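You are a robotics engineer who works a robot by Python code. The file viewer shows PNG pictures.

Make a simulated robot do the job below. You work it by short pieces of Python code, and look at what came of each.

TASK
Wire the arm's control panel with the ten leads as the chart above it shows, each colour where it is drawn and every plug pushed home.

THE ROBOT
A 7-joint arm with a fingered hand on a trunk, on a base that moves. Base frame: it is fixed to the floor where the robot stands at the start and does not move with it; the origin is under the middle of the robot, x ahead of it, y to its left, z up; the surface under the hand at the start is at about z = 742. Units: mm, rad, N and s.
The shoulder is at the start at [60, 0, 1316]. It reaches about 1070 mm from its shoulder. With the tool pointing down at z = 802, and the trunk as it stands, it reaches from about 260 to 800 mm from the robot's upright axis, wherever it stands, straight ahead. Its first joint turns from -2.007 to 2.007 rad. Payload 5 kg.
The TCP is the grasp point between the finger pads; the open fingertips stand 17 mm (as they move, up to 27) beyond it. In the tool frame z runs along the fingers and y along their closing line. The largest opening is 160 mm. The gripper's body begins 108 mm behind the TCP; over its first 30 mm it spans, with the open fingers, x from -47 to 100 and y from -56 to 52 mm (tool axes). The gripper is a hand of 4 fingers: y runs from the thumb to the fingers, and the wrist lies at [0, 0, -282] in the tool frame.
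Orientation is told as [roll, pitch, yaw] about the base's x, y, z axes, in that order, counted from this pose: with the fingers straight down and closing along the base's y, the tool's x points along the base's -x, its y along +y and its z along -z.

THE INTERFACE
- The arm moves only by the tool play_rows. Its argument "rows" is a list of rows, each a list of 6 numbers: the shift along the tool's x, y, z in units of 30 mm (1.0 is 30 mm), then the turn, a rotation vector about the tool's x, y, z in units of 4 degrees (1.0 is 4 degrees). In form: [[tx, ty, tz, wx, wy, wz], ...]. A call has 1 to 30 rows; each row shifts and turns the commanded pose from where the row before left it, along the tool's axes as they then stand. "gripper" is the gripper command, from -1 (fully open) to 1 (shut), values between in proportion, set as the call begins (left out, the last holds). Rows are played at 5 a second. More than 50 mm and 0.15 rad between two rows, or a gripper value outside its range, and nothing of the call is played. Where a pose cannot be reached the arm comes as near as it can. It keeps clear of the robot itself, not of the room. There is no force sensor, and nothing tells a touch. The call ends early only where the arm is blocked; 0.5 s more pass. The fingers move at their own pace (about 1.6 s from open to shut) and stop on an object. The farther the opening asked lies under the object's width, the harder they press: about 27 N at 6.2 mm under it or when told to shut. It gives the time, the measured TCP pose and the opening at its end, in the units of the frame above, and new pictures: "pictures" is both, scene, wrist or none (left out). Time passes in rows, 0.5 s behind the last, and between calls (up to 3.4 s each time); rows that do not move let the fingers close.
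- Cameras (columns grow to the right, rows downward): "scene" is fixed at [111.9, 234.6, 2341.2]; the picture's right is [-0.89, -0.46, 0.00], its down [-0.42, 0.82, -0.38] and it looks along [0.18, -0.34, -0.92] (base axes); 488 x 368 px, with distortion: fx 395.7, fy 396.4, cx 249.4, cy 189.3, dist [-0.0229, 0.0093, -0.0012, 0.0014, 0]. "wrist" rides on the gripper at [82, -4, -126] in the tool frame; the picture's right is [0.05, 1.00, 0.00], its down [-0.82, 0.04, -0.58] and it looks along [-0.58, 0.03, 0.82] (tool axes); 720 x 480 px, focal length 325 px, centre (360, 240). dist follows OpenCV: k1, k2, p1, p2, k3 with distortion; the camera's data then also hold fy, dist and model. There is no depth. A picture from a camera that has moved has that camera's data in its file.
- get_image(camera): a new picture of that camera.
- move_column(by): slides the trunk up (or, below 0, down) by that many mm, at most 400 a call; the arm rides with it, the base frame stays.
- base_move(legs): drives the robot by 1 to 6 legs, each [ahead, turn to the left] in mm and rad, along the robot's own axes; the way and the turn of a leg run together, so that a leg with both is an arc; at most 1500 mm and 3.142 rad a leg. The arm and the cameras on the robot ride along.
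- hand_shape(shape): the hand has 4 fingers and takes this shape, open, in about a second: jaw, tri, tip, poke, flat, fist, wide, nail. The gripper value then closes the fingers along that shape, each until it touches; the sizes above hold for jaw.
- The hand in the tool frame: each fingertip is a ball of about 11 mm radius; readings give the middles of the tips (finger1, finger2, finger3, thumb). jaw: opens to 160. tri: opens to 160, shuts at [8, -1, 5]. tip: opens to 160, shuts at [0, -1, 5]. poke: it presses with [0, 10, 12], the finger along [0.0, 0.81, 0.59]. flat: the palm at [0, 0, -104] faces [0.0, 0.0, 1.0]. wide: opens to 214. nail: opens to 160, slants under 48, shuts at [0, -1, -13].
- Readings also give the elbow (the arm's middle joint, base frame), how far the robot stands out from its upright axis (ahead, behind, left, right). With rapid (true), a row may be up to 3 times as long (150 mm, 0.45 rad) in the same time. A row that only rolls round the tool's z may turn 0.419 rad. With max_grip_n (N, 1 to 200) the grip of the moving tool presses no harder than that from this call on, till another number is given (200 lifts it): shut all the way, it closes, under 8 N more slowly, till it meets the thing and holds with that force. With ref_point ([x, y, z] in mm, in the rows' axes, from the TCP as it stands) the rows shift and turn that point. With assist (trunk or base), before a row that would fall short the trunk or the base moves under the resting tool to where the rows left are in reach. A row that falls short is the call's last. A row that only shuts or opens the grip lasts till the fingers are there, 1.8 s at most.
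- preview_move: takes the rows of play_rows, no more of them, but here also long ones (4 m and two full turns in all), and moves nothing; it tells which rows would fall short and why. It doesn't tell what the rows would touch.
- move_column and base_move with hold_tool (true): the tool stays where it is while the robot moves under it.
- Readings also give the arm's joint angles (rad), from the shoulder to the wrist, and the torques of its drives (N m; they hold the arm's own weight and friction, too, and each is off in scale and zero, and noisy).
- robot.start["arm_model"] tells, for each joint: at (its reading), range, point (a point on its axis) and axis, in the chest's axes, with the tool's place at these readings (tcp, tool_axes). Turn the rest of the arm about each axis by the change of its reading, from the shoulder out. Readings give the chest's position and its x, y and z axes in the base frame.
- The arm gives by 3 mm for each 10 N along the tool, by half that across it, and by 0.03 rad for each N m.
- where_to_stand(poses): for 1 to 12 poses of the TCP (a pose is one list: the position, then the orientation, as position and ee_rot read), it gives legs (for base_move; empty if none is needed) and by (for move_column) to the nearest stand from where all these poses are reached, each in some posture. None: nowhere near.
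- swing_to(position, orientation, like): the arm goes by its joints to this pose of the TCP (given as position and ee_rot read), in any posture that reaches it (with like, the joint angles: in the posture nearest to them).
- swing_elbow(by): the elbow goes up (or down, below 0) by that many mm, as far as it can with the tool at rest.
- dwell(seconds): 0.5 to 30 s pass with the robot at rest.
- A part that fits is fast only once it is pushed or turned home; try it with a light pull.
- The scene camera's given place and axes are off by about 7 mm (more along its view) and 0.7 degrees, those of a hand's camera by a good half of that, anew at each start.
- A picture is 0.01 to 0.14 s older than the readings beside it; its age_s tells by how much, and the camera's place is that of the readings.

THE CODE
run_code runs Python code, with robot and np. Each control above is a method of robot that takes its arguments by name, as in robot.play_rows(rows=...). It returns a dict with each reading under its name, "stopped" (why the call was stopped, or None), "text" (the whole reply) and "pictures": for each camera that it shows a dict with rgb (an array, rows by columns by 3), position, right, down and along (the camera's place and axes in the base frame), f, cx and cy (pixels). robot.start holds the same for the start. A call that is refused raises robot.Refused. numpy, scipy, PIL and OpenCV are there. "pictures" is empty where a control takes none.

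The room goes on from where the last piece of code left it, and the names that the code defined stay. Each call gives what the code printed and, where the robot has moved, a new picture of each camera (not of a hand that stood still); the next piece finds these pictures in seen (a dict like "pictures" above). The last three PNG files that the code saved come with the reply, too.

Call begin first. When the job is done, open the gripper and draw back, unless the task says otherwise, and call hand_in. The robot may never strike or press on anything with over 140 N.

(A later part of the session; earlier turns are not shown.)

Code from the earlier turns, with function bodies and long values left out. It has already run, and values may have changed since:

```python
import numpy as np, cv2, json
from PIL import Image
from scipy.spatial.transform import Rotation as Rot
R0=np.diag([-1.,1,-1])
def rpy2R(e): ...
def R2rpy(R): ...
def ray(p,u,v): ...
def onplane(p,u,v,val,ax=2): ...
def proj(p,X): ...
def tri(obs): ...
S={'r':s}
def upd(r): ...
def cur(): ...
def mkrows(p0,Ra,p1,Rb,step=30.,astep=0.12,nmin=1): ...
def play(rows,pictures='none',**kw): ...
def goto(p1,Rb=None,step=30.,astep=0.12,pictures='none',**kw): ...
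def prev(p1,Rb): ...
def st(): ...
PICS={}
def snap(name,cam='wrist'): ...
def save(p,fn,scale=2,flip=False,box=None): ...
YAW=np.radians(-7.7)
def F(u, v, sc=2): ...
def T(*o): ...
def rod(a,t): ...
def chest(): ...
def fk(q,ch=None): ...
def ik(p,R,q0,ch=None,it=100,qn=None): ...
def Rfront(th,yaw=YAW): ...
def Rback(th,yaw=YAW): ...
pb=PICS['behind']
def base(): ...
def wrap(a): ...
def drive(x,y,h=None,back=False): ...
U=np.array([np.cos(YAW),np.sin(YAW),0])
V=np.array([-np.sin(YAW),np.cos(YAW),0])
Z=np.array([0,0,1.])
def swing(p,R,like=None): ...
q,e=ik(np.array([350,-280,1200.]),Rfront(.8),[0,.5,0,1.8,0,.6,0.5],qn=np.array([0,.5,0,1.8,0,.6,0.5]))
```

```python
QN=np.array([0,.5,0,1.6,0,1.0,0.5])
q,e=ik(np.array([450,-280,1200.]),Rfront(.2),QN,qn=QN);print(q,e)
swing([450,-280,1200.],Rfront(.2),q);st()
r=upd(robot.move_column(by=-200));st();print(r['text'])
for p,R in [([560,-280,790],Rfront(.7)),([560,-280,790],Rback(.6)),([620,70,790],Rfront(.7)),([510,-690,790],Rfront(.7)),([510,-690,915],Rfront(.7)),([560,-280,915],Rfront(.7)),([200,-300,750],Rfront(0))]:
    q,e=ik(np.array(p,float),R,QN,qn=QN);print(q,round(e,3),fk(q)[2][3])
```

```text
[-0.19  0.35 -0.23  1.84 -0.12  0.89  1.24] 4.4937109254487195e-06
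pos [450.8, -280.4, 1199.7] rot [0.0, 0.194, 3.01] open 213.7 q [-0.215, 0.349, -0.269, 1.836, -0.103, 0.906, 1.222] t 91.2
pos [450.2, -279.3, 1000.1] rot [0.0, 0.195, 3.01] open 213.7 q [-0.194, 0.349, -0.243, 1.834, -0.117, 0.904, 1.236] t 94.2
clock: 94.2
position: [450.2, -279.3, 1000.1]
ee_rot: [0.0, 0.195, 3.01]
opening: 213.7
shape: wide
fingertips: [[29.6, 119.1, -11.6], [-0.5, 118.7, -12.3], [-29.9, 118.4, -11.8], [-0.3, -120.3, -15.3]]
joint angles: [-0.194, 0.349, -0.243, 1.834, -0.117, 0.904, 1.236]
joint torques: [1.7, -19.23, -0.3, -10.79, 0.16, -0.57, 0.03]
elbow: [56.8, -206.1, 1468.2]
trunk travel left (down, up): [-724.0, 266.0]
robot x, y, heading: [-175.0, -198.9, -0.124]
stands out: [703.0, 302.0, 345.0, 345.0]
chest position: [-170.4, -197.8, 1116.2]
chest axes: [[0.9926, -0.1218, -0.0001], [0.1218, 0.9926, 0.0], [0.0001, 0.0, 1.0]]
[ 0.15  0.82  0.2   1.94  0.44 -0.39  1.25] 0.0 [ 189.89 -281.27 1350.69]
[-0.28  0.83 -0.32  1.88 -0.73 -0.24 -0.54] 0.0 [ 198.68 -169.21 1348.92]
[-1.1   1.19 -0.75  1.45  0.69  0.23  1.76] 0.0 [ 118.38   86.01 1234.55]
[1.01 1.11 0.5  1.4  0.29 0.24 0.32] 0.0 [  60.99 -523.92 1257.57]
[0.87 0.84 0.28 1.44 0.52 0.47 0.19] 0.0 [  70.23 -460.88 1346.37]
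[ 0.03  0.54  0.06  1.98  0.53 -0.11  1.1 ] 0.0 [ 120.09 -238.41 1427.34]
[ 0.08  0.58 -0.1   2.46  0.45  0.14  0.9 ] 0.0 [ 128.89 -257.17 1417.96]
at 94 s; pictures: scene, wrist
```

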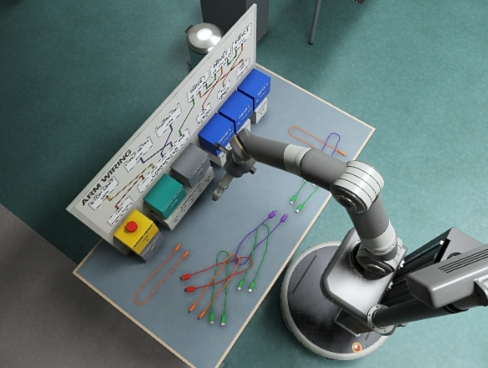

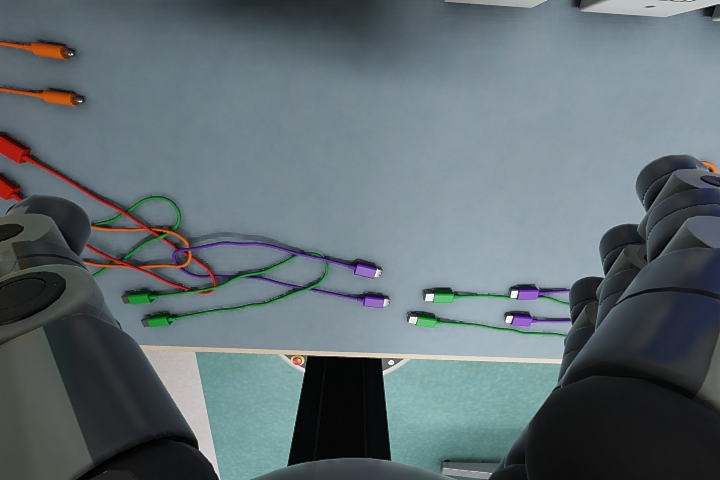

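```python
def goto(p1,Rb=None,step=30.,astep=0.12,pictures='none',**kw):
    p0,Ra=cur()
    if Rb is None: Rb=Ra
    r=play(mkrows(p0,Ra,p1,Rb,step,astep),pictures,**kw)
    p,R=cur(); e=np.linalg.norm(p-p1); a=Rot.from_matrix(R.T@Rb).magnitude()
    if e>8 or a>0.04 or r['stopped']:
        print('!! short',round(e,1),round(a,3),r['stopped'], [l for l in r['text'].split('\n') if 'short' in l or 'block' in l]); st(); raise RuntimeError('short')
    return r
O=np.array([581.5,-286.5,0])   # provisional origin of panel frame: BUS socket
def W(u,v,z): return O+U*u+V*v+Z*z
def P(x): x=np.asarray(x)-O; return np.array([x@U,x@V,x@Z])
goto(W(-110,100,900),Rfront(1.0));st()
goto(W(-80,100,860),Rfront(1.2));st()
save(snap('c1'),'a.png',2)
goto(W(-80,-200,950),Rfront(1.3));st()
save(snap('c2'),'b.png',2)
```

```text
pos [486.1, -175.0, 901.4] rot [0.003, 1.006, 3.01] open 213.7 q [-0.613, 0.583, -0.335, 2.353, 0.503, -0.846, 1.923] t 96.0
pos [516.1, -175.1, 858.1] rot [0.007, 1.2, 3.009] open 213.7 q [-0.592, 0.852, -0.298, 2.26, 0.675, -1.26, 2.128] t 96.9
pos [474.8, -475.0, 949.1] rot [-0.006, 1.297, 3.008] open 213.7 q [-0.037, 0.766, -0.597, 2.255, -0.058, -1.524, 2.487] t 99.5
at 99 s; pictures: scene, wrist, a.png, b.png
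```

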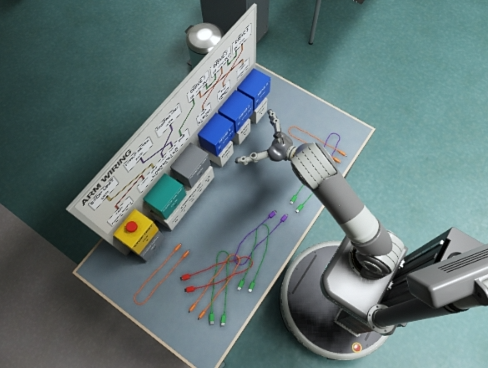

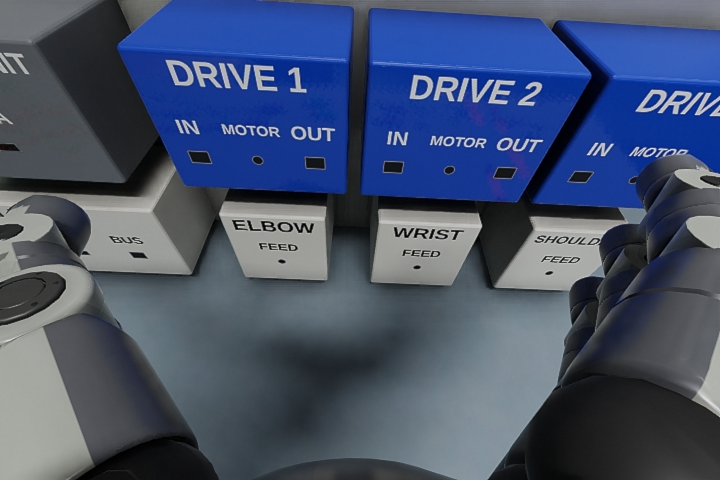

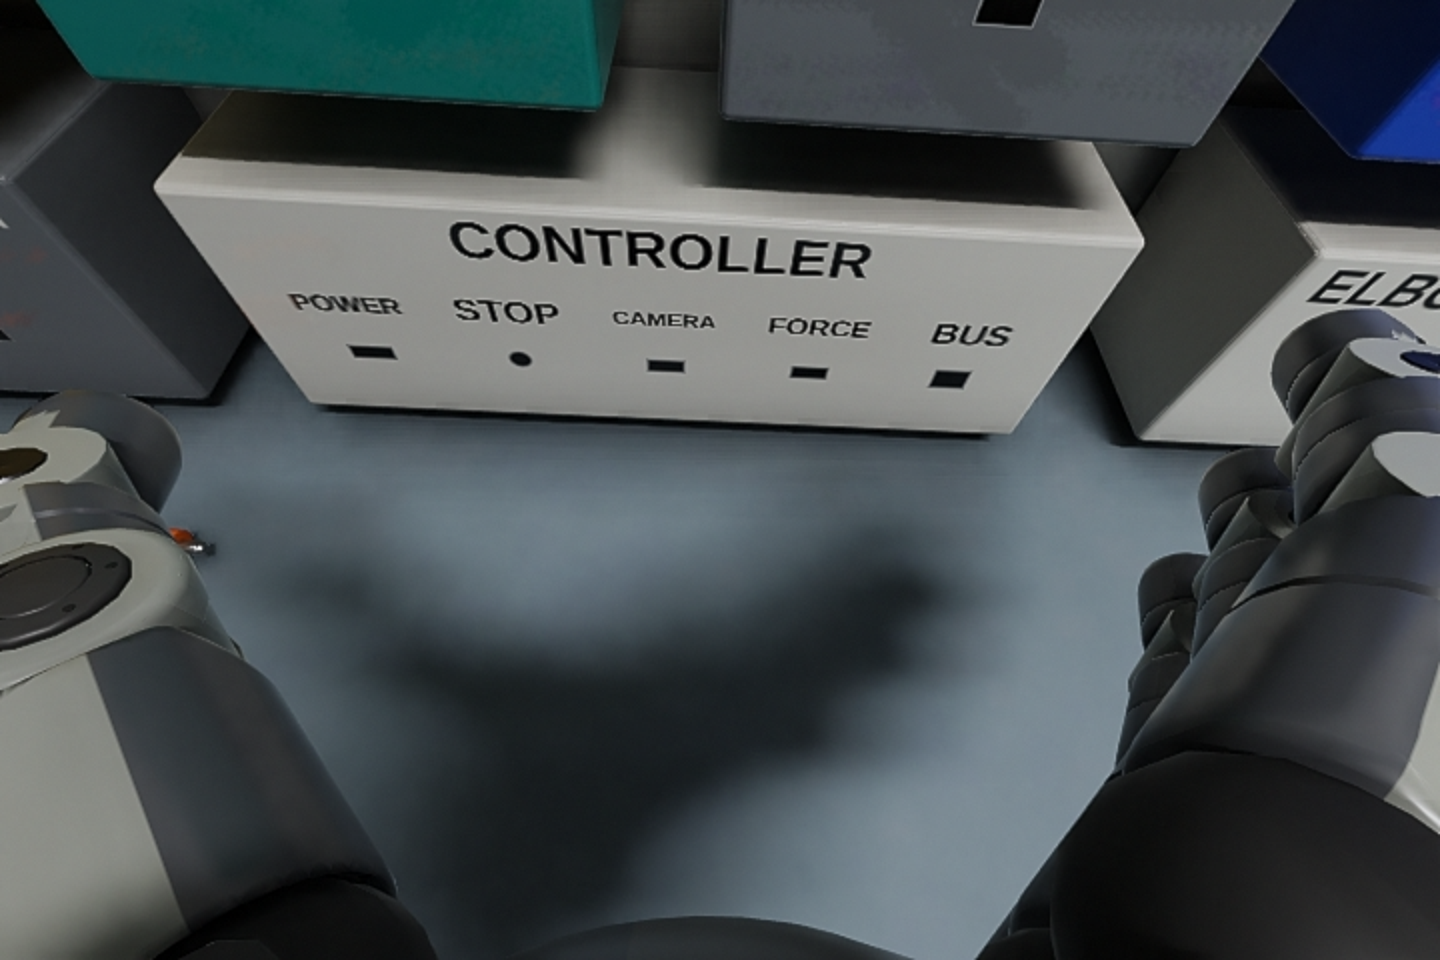

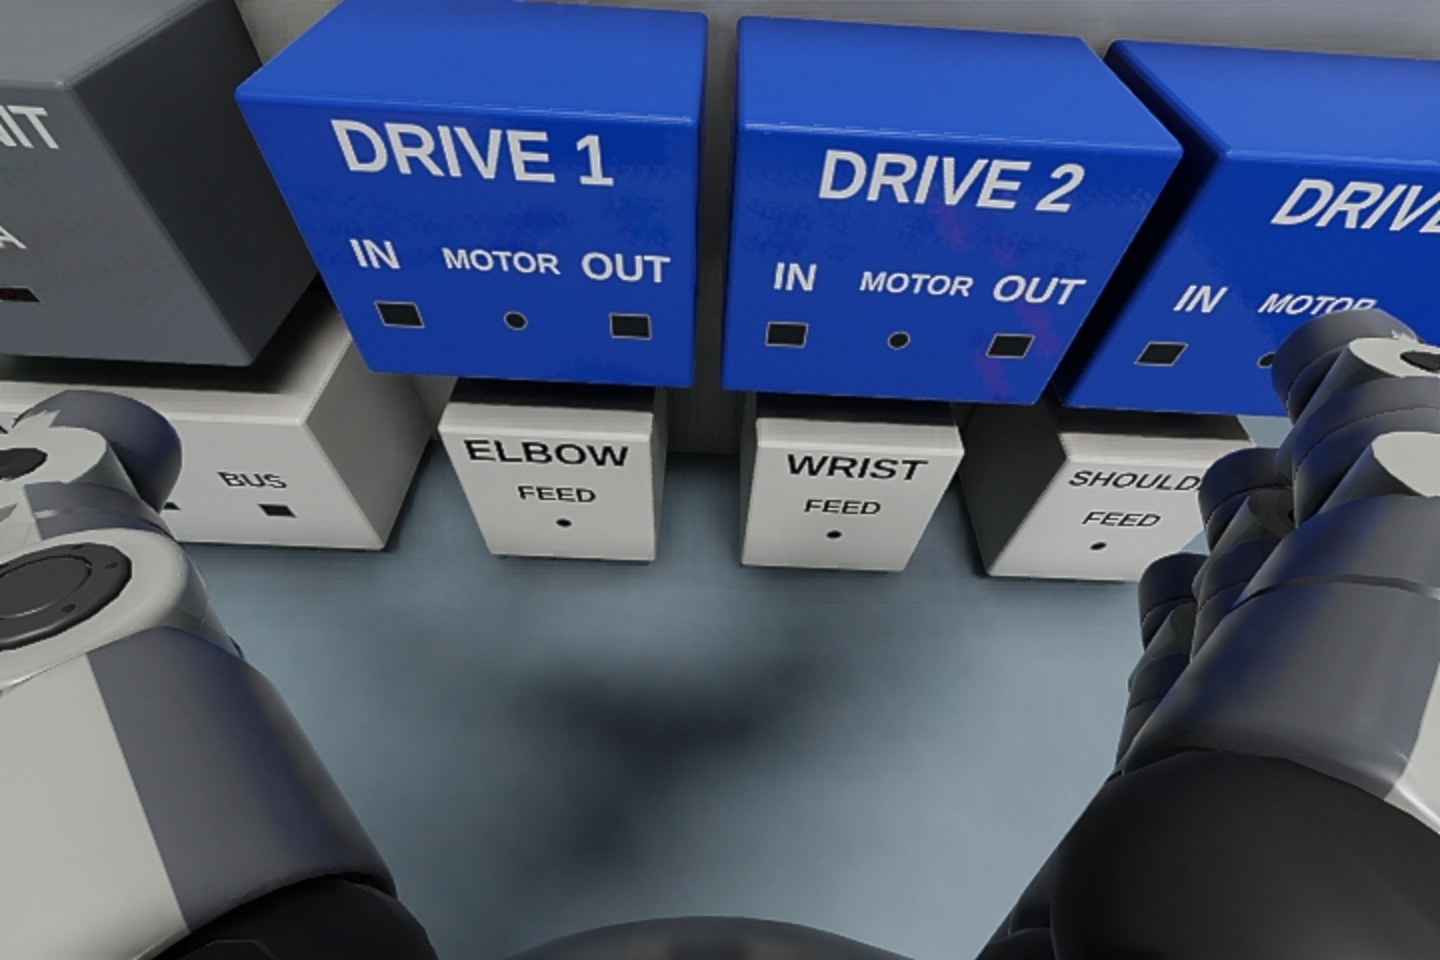

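```python
views=[(-110,-330,880,1.3,0.0),(-120,-380,950,1.0,0.3),(-110,-250,850,1.35,-0.3),(-110,-150,880,1.2,0.3),(-110,-50,920,1.35,0),(-120,30,850,1.2,-0.3),(-110,130,930,1.35,0.2),(-110,230,860,1.3,0),(-110,300,930,1.2,-0.2),(-110,350,870,1.3,0.1),(-160,200,950,0.8,0)]
for i,(u,v,z,th,yw) in enumerate(views):
    goto(W(u,v,z),Rfront(th,YAW+yw)); r=upd(robot.dwell(seconds=0.5)); snap('k%d'%i); st()
ims=[cv2.resize(PICS['k%d'%i]['rgb'],(480,320),interpolation=cv2.INTER_AREA) for i in range(11)]+[np.zeros((320,480,3),np.uint8)]
Image.fromarray(np.vstack([np.hstack(ims[i:i+3]) for i in (0,3,6,9)])).save('a.png')
```

```text
pos [429.8, -598.8, 880.3] rot [-0.021, 1.302, 2.983] open 213.7 q [0.269, 1.016, -0.585, 2.04, -0.108, -1.749, 2.618] t 101.4
pos [411.7, -646.1, 949.8] rot [0.006, 1.003, -2.971] open 213.7 q [0.309, 0.899, -0.812, 1.754, -0.822, -1.632, 2.923] t 103.2
pos [437.6, -518.5, 849.2] rot [0.017, 1.343, 2.729] open 213.7 q [0.127, 1.002, -0.323, 2.232, 0.461, -1.705, 2.36] t 105.3
pos [452.7, -420.4, 879.4] rot [-0.002, 1.202, -2.983] open 213.7 q [0.047, 0.89, -0.564, 2.211, -0.281, -1.686, 2.492] t 107.3
pos [465.6, -321.0, 920.3] rot [-0.013, 1.348, 2.994] open 213.7 q [-0.161, 0.764, -0.286, 2.44, 0.431, -1.682, 2.281] t 109.1
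pos [467.8, -242.8, 849.9] rot [0.009, 1.207, 2.713] open 213.7 q [-0.428, 0.845, -0.089, 2.316, 1.054, -1.393, 2.03] t 110.8
pos [489.2, -140.6, 930.9] rot [-0.017, 1.345, -3.09] open 213.7 q [-0.382, 0.703, -0.126, 2.414, 0.538, -1.562, 2.115] t 112.8
pos [502.9, -45.9, 858.6] rot [0.009, 1.305, 3.015] open 213.7 q [-0.613, 0.909, 0.028, 2.161, 1.094, -1.499, 1.941] t 114.7
pos [513.6, 26.0, 929.6] rot [-0.011, 1.198, 2.797] open 213.7 q [-0.705, 0.75, 0.136, 1.963, 1.548, -1.272, 1.457] t 116.5
pos [518.9, 75.3, 872.1] rot [-0.003, 1.298, 3.105] open 213.7 q [-0.721, 0.913, 0.089, 1.99, 1.143, -1.372, 1.737] t 118.5
pos [449.7, -66.6, 949.4] rot [0.01, 0.801, 3.017] open 213.7 q [-0.508, 0.342, 0.051, 2.276, 1.285, -0.527, 0.995] t 120.6
at 121 s; pictures: scene, wrist, a.png
```

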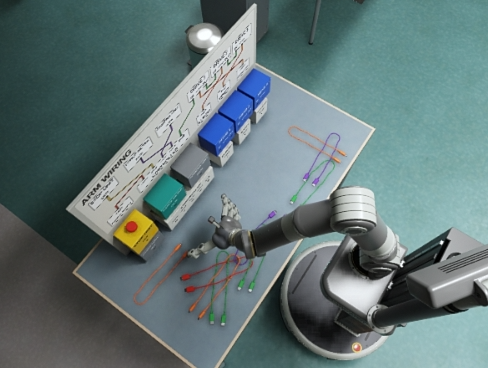

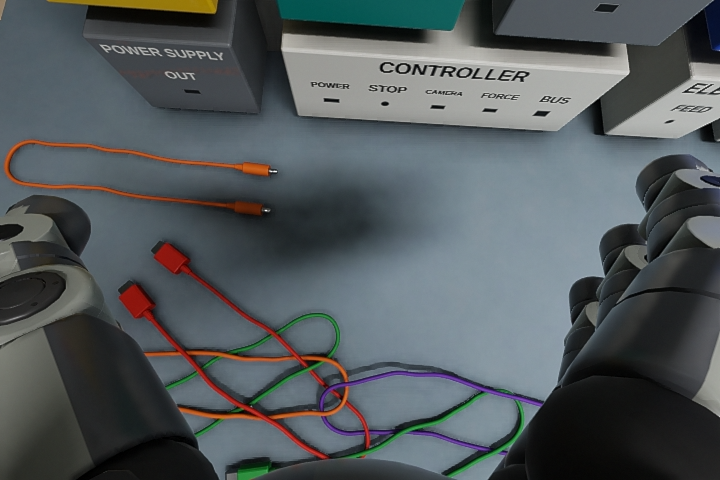

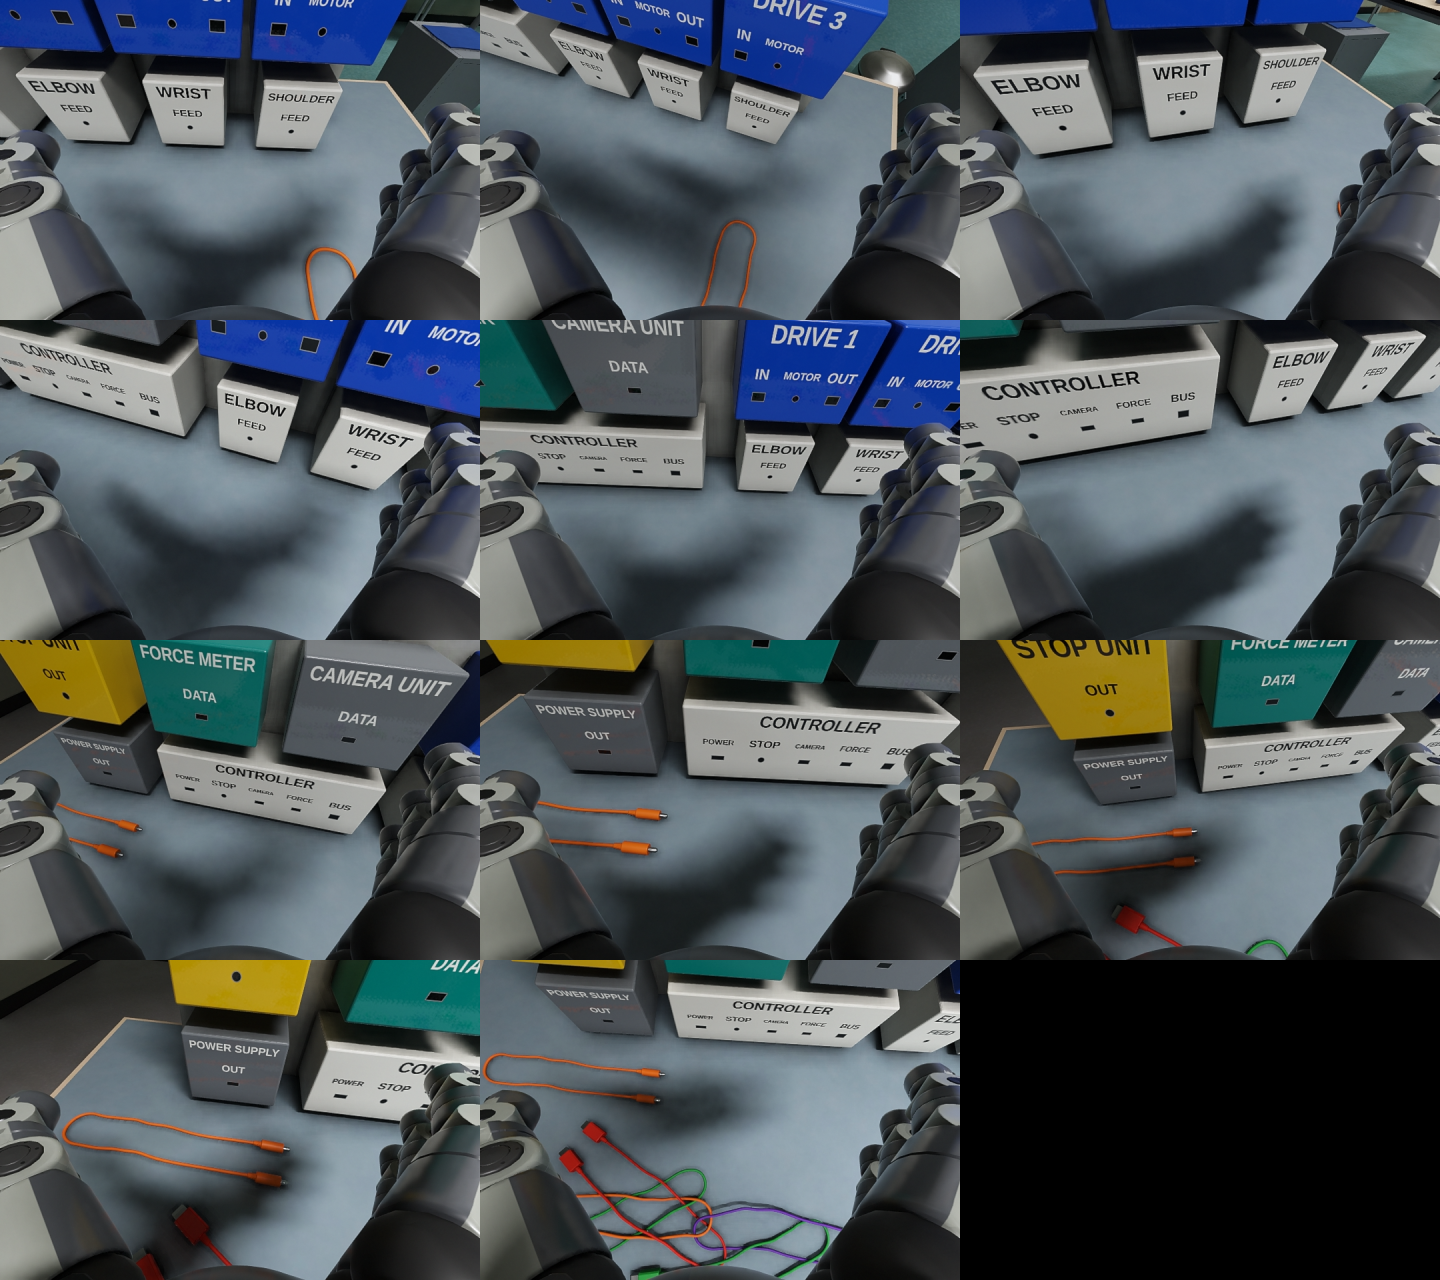

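```python
from scipy.optimize import least_squares
from scipy import ndimage as ndi
def camR(p):
    M=np.array([p['right'],p['down'],p['along']],float).T; a,_,b=np.linalg.svd(M); return a@b
# nominal mount
ms=[(p['R'].T@(p['position']-p['tcp']),p['R'].T@camR(p)) for n,p in PICS.items() if 'tcp' in p and 'dist' not in p]
MT=np.mean([m[0] for m in ms],0); MR=Rot.from_matrix([m[1] for m in ms]).mean().as_matrix()
print(MT,np.std([m[0] for m in ms],0),MR)
CAL=np.zeros(7)
def cam(p,cal=None):
    cal=CAL if cal is None else cal
    R=camR(p); return np.array(p['position'])+R@cal[:3], R@Rot.from_rotvec(cal[3:6]).as_matrix(), p['f']*(1+cal[6])
CX,CY=359.5,239.5
def pj(c,X):
    Y=(np.asarray(X,float)-c[0])@c[1]; return np.stack([CX+c[2]*Y[...,0]/Y[...,2],CY+c[2]*Y[...,1]/Y[...,2]],-1)
def bp(c,uv,X0,n):
    d=c[1]@np.array([(uv[0]-CX)/c[2],(uv[1]-CY)/c[2],1]); return c[0]+d*((X0-c[0])@n)/(d@n)
def rect(p,X0,ex,ey,w,h,s=5,c=None):
    c=cam(p) if c is None else c
    a=(np.arange(int(w*s))-(int(w*s)-1)/2)/s; b=(np.arange(int(h*s))-(int(h*s)-1)/2)/s
    X=X0+a[None,:,None]*ex+b[:,None,None]*ey
    m=pj(c,X).astype(np.float32)
    ok=(m[...,0]>=0)&(m[...,0]<=719)&(m[...,1]>=0)&(m[...,1]<=479)
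    return cv2.remap(p['rgb'],m[...,0],m[...,1],cv2.INTER_CUBIC),a,b,ok
c=cam(PICS['c2'])
for n,uv in dict(d1i=(400,315),d1m=(515,320),d1o=(630,326),d2i=(786,335),d2m=(898,340),d2o=(1010,347),d3i=(1161,354),elb=(563,522),wr=(833,534),sh=(1098,546),bus=(276,511),camd=(12,295)).items(): print(n,P(bp(c,np.array(uv)/2,O,U)))
c=cam(PICS['k6'])
for n,uv in dict(stop=(66,55),force=(201,77),camd=(348,100),psu=(107,133),pw=(189,149),cs=(223,156),cc=(259,162),cf=(295,169),bus=(333,177)).items(): print(n,P(bp(c,np.array(uv)*1.5,O,U)))
```

```text
[  81.46   -4.52 -125.05] [1.16 1.03 1.08] [[ 0.05 -0.82 -0.58]
 [ 1.    0.04  0.03]
 [ 0.   -0.58  0.82]]
d1i [ -0.   -90.8  920.06]
d1m [  -0.   -129.55  920.52]
d1o [  -0.   -168.5   920.56]
d2i [  -0.   -221.93  920.25]
d2m [  -0.   -260.61  920.65]
d2o [  -0.   -299.86  920.19]
d3i [  -0.   -352.92  920.62]
elb [  -0.   -129.58  801.66]
wr [   0.   -260.28  801.84]
sh [  -0.   -391.27  801.83]
bus [ -0.     7.18 800.  ]
camd [ -0.    37.32 919.83]
stop [  0.   364.91 919.2 ]
force [ -0.   198.67 917.66]
camd [  0.    40.84 917.25]
psu [ -0.   366.4  797.37]
pw [  0.   228.69 796.74]
cs [  0.   174.83 795.68]
cc [  0.   119.88 797.68]
cf [ -0.    66.82 797.46]
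bus [ -0.    12.28 795.96]
at 121 s; pictures: none, as the robot has not moved
```

```python
for n,p in PICS.items():
    if 'tcp' in p and n[0] in 'k': print(n,p['R'].T@(p['position']-p['tcp']),Rot.from_matrix(MR.T@p['R'].T@camR(p)).as_rotvec()*1000,p['age_s'])
SK0=dict(stop=(365,918),force=(198,918),camd=(40,918),psu=(366,797),pw=(228,797),cs=(174,797),cc=(120,797),cf=(66,797),bus=(11,797),d1i=(-90,919),d1m=(-129,919),d1o=(-168,919),d2i=(-221,919),d2m=(-260,919),d2o=(-299,919),d3i=(-352,919),d3m=(-391,919),elb=(-129,799),wr=(-260,799),sh=(-391,799))
SK={k:W(0,*v) for k,v in SK0.items()}
def findsock(p,X0,win=(36,26),c=None,dbg=False):
    c=cam(p) if c is None else c
    if ((X0-c[0])@c[1])[2]<40: return None
    im,a,b,ok=rect(p,X0,-V,-Z,win[0],win[1],5,c)
    g=im.astype(float).max(2); g=cv2.GaussianBlur(g,(0,0),1)
    if ok.mean()<0.6: return None
    bg=np.median(g[ok]); lo=np.percentile(g[ok],1)
    if bg-lo<20: return None
    m=(g<(bg+lo)/2)&ok
    lab,n=ndi.label(m); best=None
    for i in range(1,n+1):
        ys,xs=np.nonzero(lab==i)
        if len(xs)<25*12 or len(xs)>25*220: continue
        if xs.min()==0 or ys.min()==0 or xs.max()==g.shape[1]-1 or ys.max()==g.shape[0]-1: continue
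        if not ok[max(ys.min()-4,0):ys.max()+5,max(xs.min()-4,0):xs.max()+5].all(): continue
        fill=len(xs)/((np.ptp(xs)+1)*(np.ptp(ys)+1))
        if fill<0.65: continue
        ca,cb=a[xs].mean(),b[ys].mean(); d=np.hypot(ca,cb)
        if best is None or d<best[0]: best=(d,ca,cb,np.std(a[xs])*12**.5,np.std(b[ys])*12**.5)
    if best is None: return None
    X=X0-V*best[1]-Z*best[2]
    return pj(c,X),X,best[3:]
def collect(names):
    obs=[]
    for n in names:
        for k,X0 in SK.items():
            r=findsock(PICS[n],X0)
            if r is not None: obs.append((n,k,r[0],r[2]))
    return obs
names=['c1','c2']+['k%d'%i for i in range(11)]+['s3','s5','s6','s1','s2','s0']
obs=collect(names);print(len(obs))
keys=list(SK)
def BA(obs,names,sp=0.7,sr=0.002,ff=1e-2):
    ni={n:i for i,n in enumerate(names)}
    def unpack(x): return x[:7],x[7:7+60].reshape(20,3),x[67:].reshape(-1,6)
    def res(x):
        cal,X,dp=unpack(x); cs={}
        for n in names:
            c=cam(PICS[n],cal); d=dp[ni[n]]; cs[n]=(c[0]+d[:3],Rot.from_rotvec(d[3:]).as_matrix()@c[1],c[2])
        r=np.array([pj(cs[n],X[keys.index(k)])-uv for n,k,uv,_ in obs]).ravel()/0.3
        return np.r_[r,(dp[:,:3]/sp).ravel(),(dp[:,3:]/sr).ravel(),cal[6]/ff,cal[:3]/5,cal[3:6]/0.01]
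    x0=np.r_[CAL,np.array([SK[k] for k in keys]).ravel(),np.zeros(6*len(names))]
    o=least_squares(res,x0,loss='soft_l1',f_scale=2,x_scale='jac')
    cov=np.linalg.pinv(o.jac.T@o.jac)
    return unpack(o.x),o.fun[:2*len(obs)].reshape(-1,2)*0.3,np.sqrt(np.diag(cov))
(cal,X,dp),rs,sd=BA(obs,names)
print(cal[:3],cal[3:]*1000,sd[:3],sd[3:7]*1000,'rms',np.sqrt((rs**2).mean()),np.median(np.abs(rs)))
for k,x in zip(keys,X): print(k,P(x),sum(o[1]==k for o in obs),np.median([o[3] for o in obs if o[1]==k],0))
for n,d in zip(names,dp): print(n,d[:3],d[3:]*1000)
print([(o[0],o[1],r) for o,r in zip(obs,rs) if np.abs(r).max()>1])
```

```text
k0 [  80.92   -6.13 -124.87] [ 2.39  0.54 -0.42] 0.1
k1 [  80.62   -4.95 -126.36] [-1.52  0.83  1.14] 0.097
k2 [  80.95   -4.7  -126.94] [0.89 0.81 0.76] 0.094
k3 [  81.47   -5.59 -125.67] [ 0.04 -0.44  0.04] 0.107
k4 [  80.33   -3.49 -126.05] [2.43 1.01 0.58] 0.121
k5 [  80.34   -5.05 -126.84] [-0.03 -2.03 -1.14] 0.119
k6 [  79.87   -3.87 -126.19] [0.83 1.84 1.21] 0.116
k7 [  80.36   -5.61 -125.52] [ 2.25 -2.33 -2.09] 0.113
k8 [  81.5    -3.94 -126.25] [-1.31 -2.01  0.25] 0.11
k9 [  81.3    -6.43 -126.56] [-3.36  0.13 -0.26] 0.107
k10 [  80.19   -5.94 -124.52] [1.11 0.79 0.83] 0.104
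146
[2.98 2.38 4.55] [-2.2   2.06 -3.17 -0.28] [0.37 0.5  1.24] [1.13 0.84 1.08 1.77] rms 0.24076697834779345 0.04500981656309477
stop [  4.63 366.97 910.91] 5 [6.42 6.31]
force [  4.95 196.88 911.23] 6 [12.35  5.06]
camd [  5.81  36.86 911.  ] 6 [12.45  5.02]
psu [  4.71 366.86 787.71] 7 [14.08  4.91]
pw [  5.   226.83 788.05] 10 [15.04  5.57]
cs [  5.17 171.78 788.09] 13 [6.51 6.22]
cc [  5.73 116.95 787.72] 13 [13.09  5.4 ]
cf [  5.96  61.74 787.76] 12 [13.05  5.47]
bus [  5.85   6.91 788.19] 12 [12.75  8.82]
d1i [  5.77 -93.07 911.59] 5 [11.82  7.98]
d1m [   6.08 -133.    911.39] 6 [5.24 5.27]
d1o [   6.39 -172.94  911.41] 7 [12.27  8.41]
d2i [   6.69 -227.9   911.39] 6 [12.16  8.39]
d2m [   6.81 -267.9   911.43] 7 [5.11 5.18]
d2o [   6.88 -307.92  911.5 ] 3 [12.11  8.36]
d3i [   7.08 -362.99  911.52] 3 [12.18  8.28]
d3m [   7.31 -403.01  911.48] 2 [5.21 5.11]
elb [   6.28 -133.06  788.44] 9 [5.58 5.42]
wr [   6.83 -268.02  788.5 ] 9 [5.64 5.5 ]
sh [   7.31 -403.12  788.51] 5 [5.52 5.37]
c1 [-0.08  0.26 -1.  ] [-0.12  1.43  0.67]
c2 [-0.21 -2.16  0.2 ] [ 2.48 -0.92 -0.15]
k0 [-1.54  0.19 -0.16] [0.78 0.51 0.62]
k1 [0.66 0.62 0.24] [ 0.15 -0.91  0.86]
k2 [ 0.59 -0.22 -0.28] [-0.14 -0.25  0.05]
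k3 [ 0.02 -0.28  0.09] [-1.07  0.86  0.15]
k4 [ 0.28  0.41 -0.23] [0.7  0.33 0.47]
k5 [ 0.19 -0.43 -0.49] [-1.12  0.6  -1.52]
k6 [0.16 0.25 0.27] [ 0.22 -0.25  0.99]
k7 [-0.34 -0.1   0.3 ] [-0.12 -0.04 -1.65]
k8 [-0.05  0.67 -0.07] [-0.39 -0.09  1.51]
k9 [ 0.25 -0.16  0.13] [-0.77 -0.73 -1.83]
k10 [-0.16  0.04  1.05] [-0.85 -0.42  0.88]
s3 [-0.14 -0.76 -0.24] [-0.77  0.97 -2.81]
s5 [-0.11  0.4  -0.18] [1.7  0.69 0.31]
s6 [-0.1  -0.05  0.05] [ 0.54  0.15 -0.15]
s1 [0.   0.75 0.15] [-0.28 -0.27  1.83]
s2 [-0.05 -0.48  0.28] [-2.62 -0.47 -1.28]
s0 [ 0.24  0.18 -0.11] [ 0.45 -1.16 -0.19]
[('c2', 'cf', array([-3.14, -0.28])), ('k9', 'cc', array([1.89, 0.1 ])), ('s1', 'd2i', array([-1.06,  0.08]))]
at 121 s; pictures: none, as the robot has not moved
```

```python
CAL=cal.copy(); SK={k:x for k,x in zip(keys,X)}
obs=collect(names); (cal,X,dp),rs,sd=BA(obs,names,0.5,0.0012,1e-3)
bad=[i for i,r in enumerate(rs) if np.abs(r).max()>0.6]; obs=[o for i,o in enumerate(obs) if i not in bad]
(cal,X,dp),rs,sd=BA(obs,names,0.5,0.0012,1e-3); print(len(obs),cal*[1,1,1,1e3,1e3,1e3,1e3],np.sqrt((rs**2).mean()))
CAL=cal.copy()
A=np.polyfit(X[:,1],X[:,0],1); YAW=-np.arctan(A[0]); print(np.degrees(YAW))
U=np.array([np.cos(YAW),np.sin(YAW),0]);V=np.array([-np.sin(YAW),np.cos(YAW),0])
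O=X[keys.index('bus')]*[1,1,0]; O=O+U*np.mean((X-O)@U)
for k,x in zip(keys,X): print(k,P(x))
def Rfront(th,yaw=None): return Rot.from_euler('z',YAW if yaw is None else yaw).as_matrix()@Rot.from_euler('y',-th).as_matrix()@Rot.from_euler('z',np.pi).as_matrix()@R0
def Rback(th,yaw=None): return Rot.from_euler('z',YAW if yaw is None else yaw).as_matrix()@Rot.from_euler('y',-th).as_matrix()@R0
r=robot.get_image(camera='wrist'); print(r.keys()); print(r.get('position'),S['r']['position'],r['pictures']['wrist']['position'])
upd(robot.dwell(seconds=1)); r=robot.get_image(camera='wrist'); print(r.get('position'),S['r']['position'],r['pictures']['wrist']['position'])
upd(robot.dwell(seconds=1)); r=robot.get_image(camera='wrist'); print(r.get('position'),S['r']['position'],r['pictures']['wrist']['position'])
goto(W(-150,270,810),Rfront(0.6)); upd(robot.dwell(seconds=0.5));save(snap('p1'),'a.png',2);st()
```

```text
171 [ 3.21  2.44  4.92 -2.09  1.59 -3.06 -0.53] 0.07548809340418047
-7.481324128604265
stop [  0.1  359.91 910.79]
force [ -0.04 189.93 910.92]
camd [ -0.    30.01 910.81]
psu [  0.24 359.9  787.62]
pw [ -0.1  219.96 788.06]
cs [ -0.11 164.94 788.03]
cc [ -0.04 109.99 787.95]
cf [ -0.    54.99 787.95]
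bus [  0.04   0.   787.94]
d1i [ -0.21 -99.98 911.1 ]
d1m [  -0.16 -139.9   910.97]
d1o [  -0.01 -179.84  910.99]
d2i [   0.   -234.83  911.  ]
d2m [  -0.02 -274.82  911.01]
d2o [   0.06 -314.8   911.  ]
d3i [   0.02 -369.85  911.06]
d3m [   0.1  -409.84  911.  ]
elb [  -0.02 -139.96  788.05]
wr [   0.07 -274.92  788.01]
sh [   0.09 -410.02  788.  ]
dict_keys(['stopped', 'text', 'taken', 'pictures'])
None [449.7, -66.6, 949.4] [ 417.3  -55.3 1093.6]
None [449.8, -66.6, 949.4] [ 417.4  -55.3 1093.5]
None [449.8, -66.6, 949.4] [ 417.4  -55.3 1093.5]
pos [474.9, 6.9, 809.7] rot [-0.001, 0.6, 3.008] open 213.7 q [-0.553, 0.716, 0.077, 1.984, 1.499, -0.447, 0.82] t 124.7
at 125 s; pictures: scene, wrist, a.png
```

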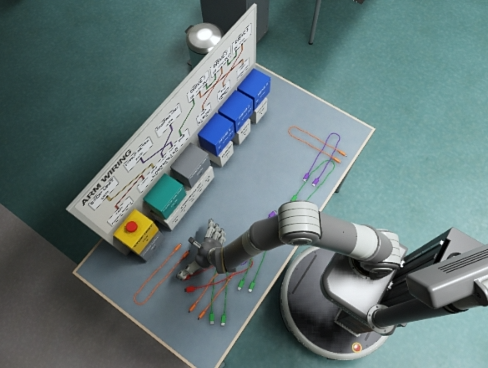

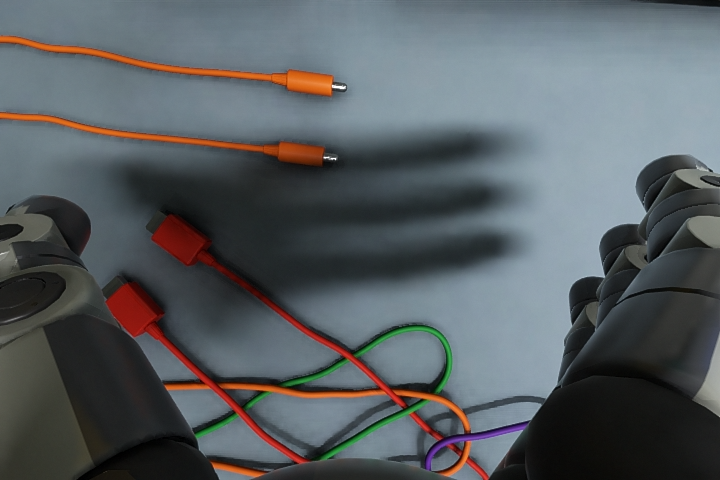

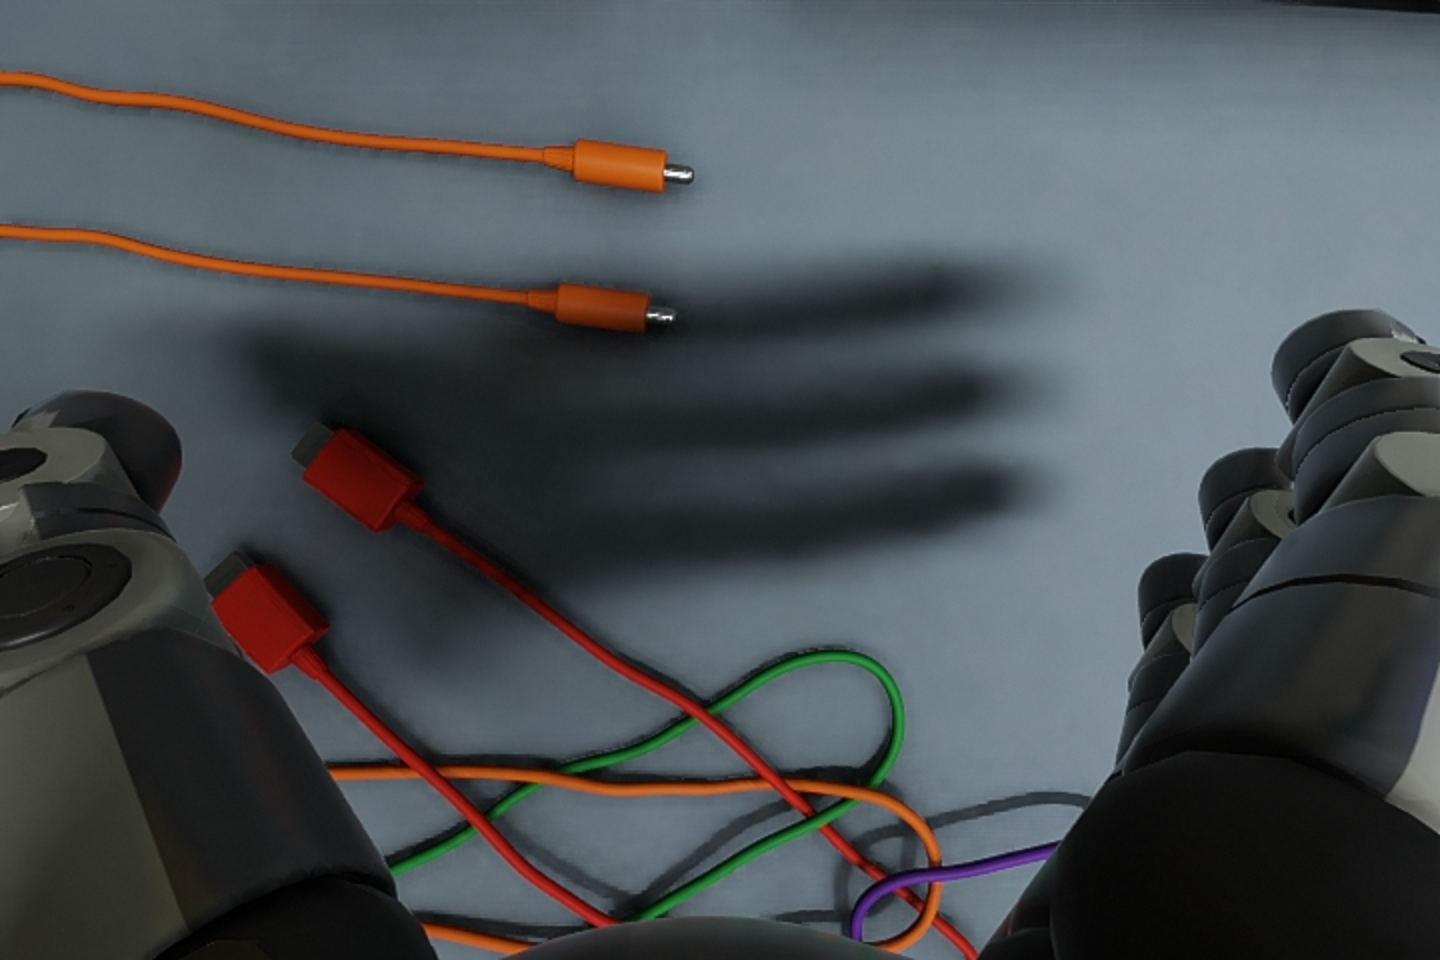

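```python
def rest(t=0.5): return upd(robot.dwell(seconds=t))
goto(W(-230,300,815),Rfront(1.0)); rest();snap('p2');st()
goto(W(-200,320,830),Rfront(0.2)); rest();snap('p3');st()
goto(W(-300,-60,850),Rfront(0.2));st()
goto(W(-300,-60,800),Rfront(0.0)); rest();snap('p4');st()
goto(W(-340,-60,800),Rfront(0.3)); rest();snap('p5');st()
Image.fromarray(np.vstack([np.hstack([PICS['p2']['rgb'],PICS['p3']['rgb']]),np.hstack([PICS['p4']['rgb'],PICS['p5']['rgb']])])).save('a.png')
```

```text
pos [399.1, 46.8, 815.3] rot [-0.004, 1.001, 3.014] open 213.7 q [-0.798, 0.817, 0.126, 2.208, 1.302, -1.176, 1.714] t 126.4
pos [431.9, 62.8, 830.5] rot [-0.001, 0.201, 3.001] open 213.7 q [-0.194, 0.794, 0.585, 1.754, 2.477, -0.815, -0.051] t 129.3
pos [283.4, -301.8, 852.0] rot [-0.004, 0.202, 3.013] open 213.7 q [0.806, 0.41, 0.719, 2.416, 2.368, -0.356, -0.817] t 132.6
pos [284.2, -301.2, 799.3] rot [0.003, -0.006, 3.012] open 213.7 q [0.716, 0.644, 0.674, 2.239, 2.464, -0.621, -0.789] t 134.5
pos [246.4, -295.7, 798.4] rot [0.0, 0.266, 3.01] open 213.7 q [-0.12, 0.436, -0.284, 2.559, 2.129, 0.211, -0.766] t 136.9
at 137 s; pictures: scene, wrist, a.png
```

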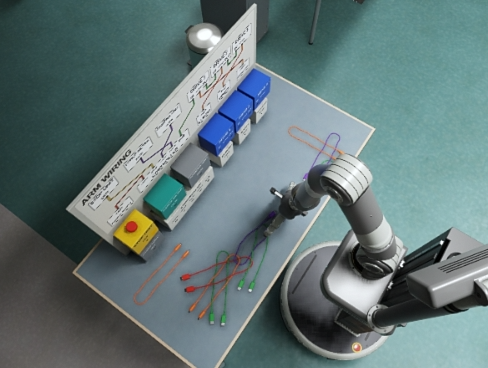

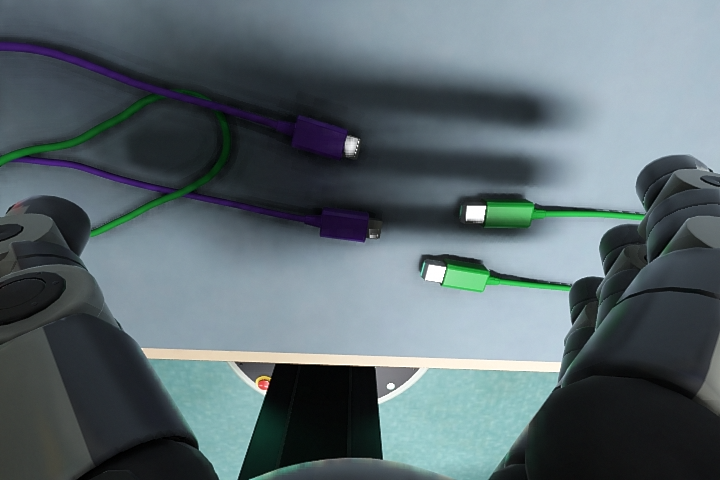

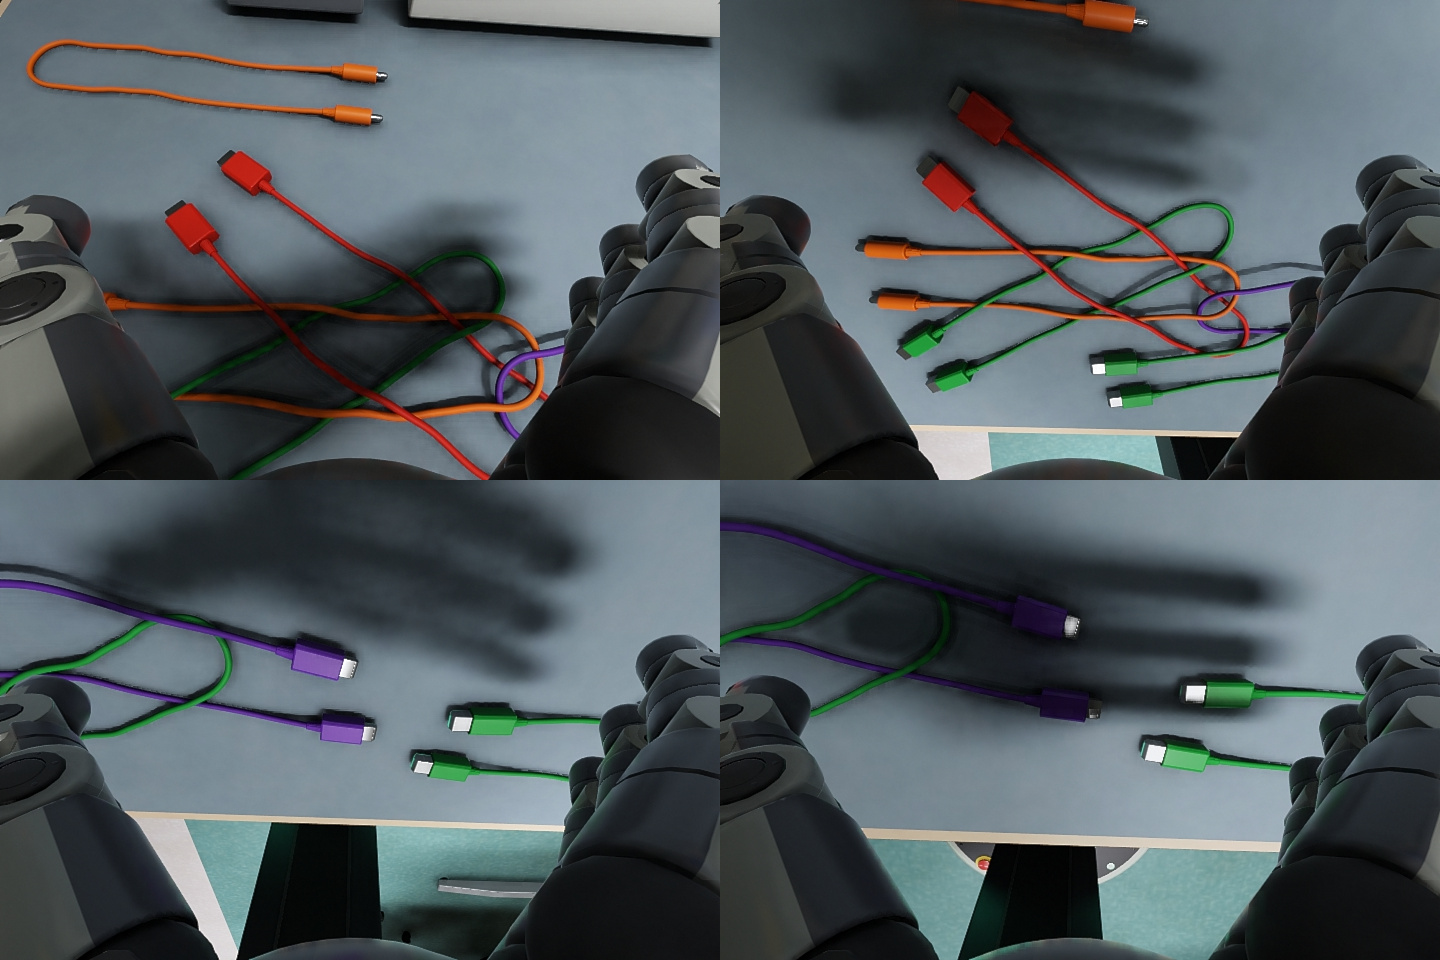

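```python
def crop(p,uv,h=45,sc=5):
    M=np.array([[sc,0,sc*(h-uv[0])],[0,sc,sc*(h-uv[1])]],float)
    return cv2.warpAffine(p['rgb'],M,(2*h*sc,2*h*sc),flags=cv2.INTER_CUBIC)
def gam(im,g=0.7): return (255*(im/255.)**g).astype(np.uint8)
L=[('p1',(315,83)),('p2',(358,116)),('p3',(165,250)),('p2',(192,228)),('p3',(228,186)),('p1',(178,238)),('p4',(322,180)),('p4',(346,248)),('p5',(325,138)),('p4',(485,240)),('p4',(445,286)),('p5',(458,273))]
ims=[gam(crop(PICS[n],uv,45,4)) for n,uv in L]
Image.fromarray(np.vstack([np.hstack(ims[i:i+3]) for i in (0,3,6,9)])).save('a.png')
```

```text
at 137 s; pictures: a.png
```

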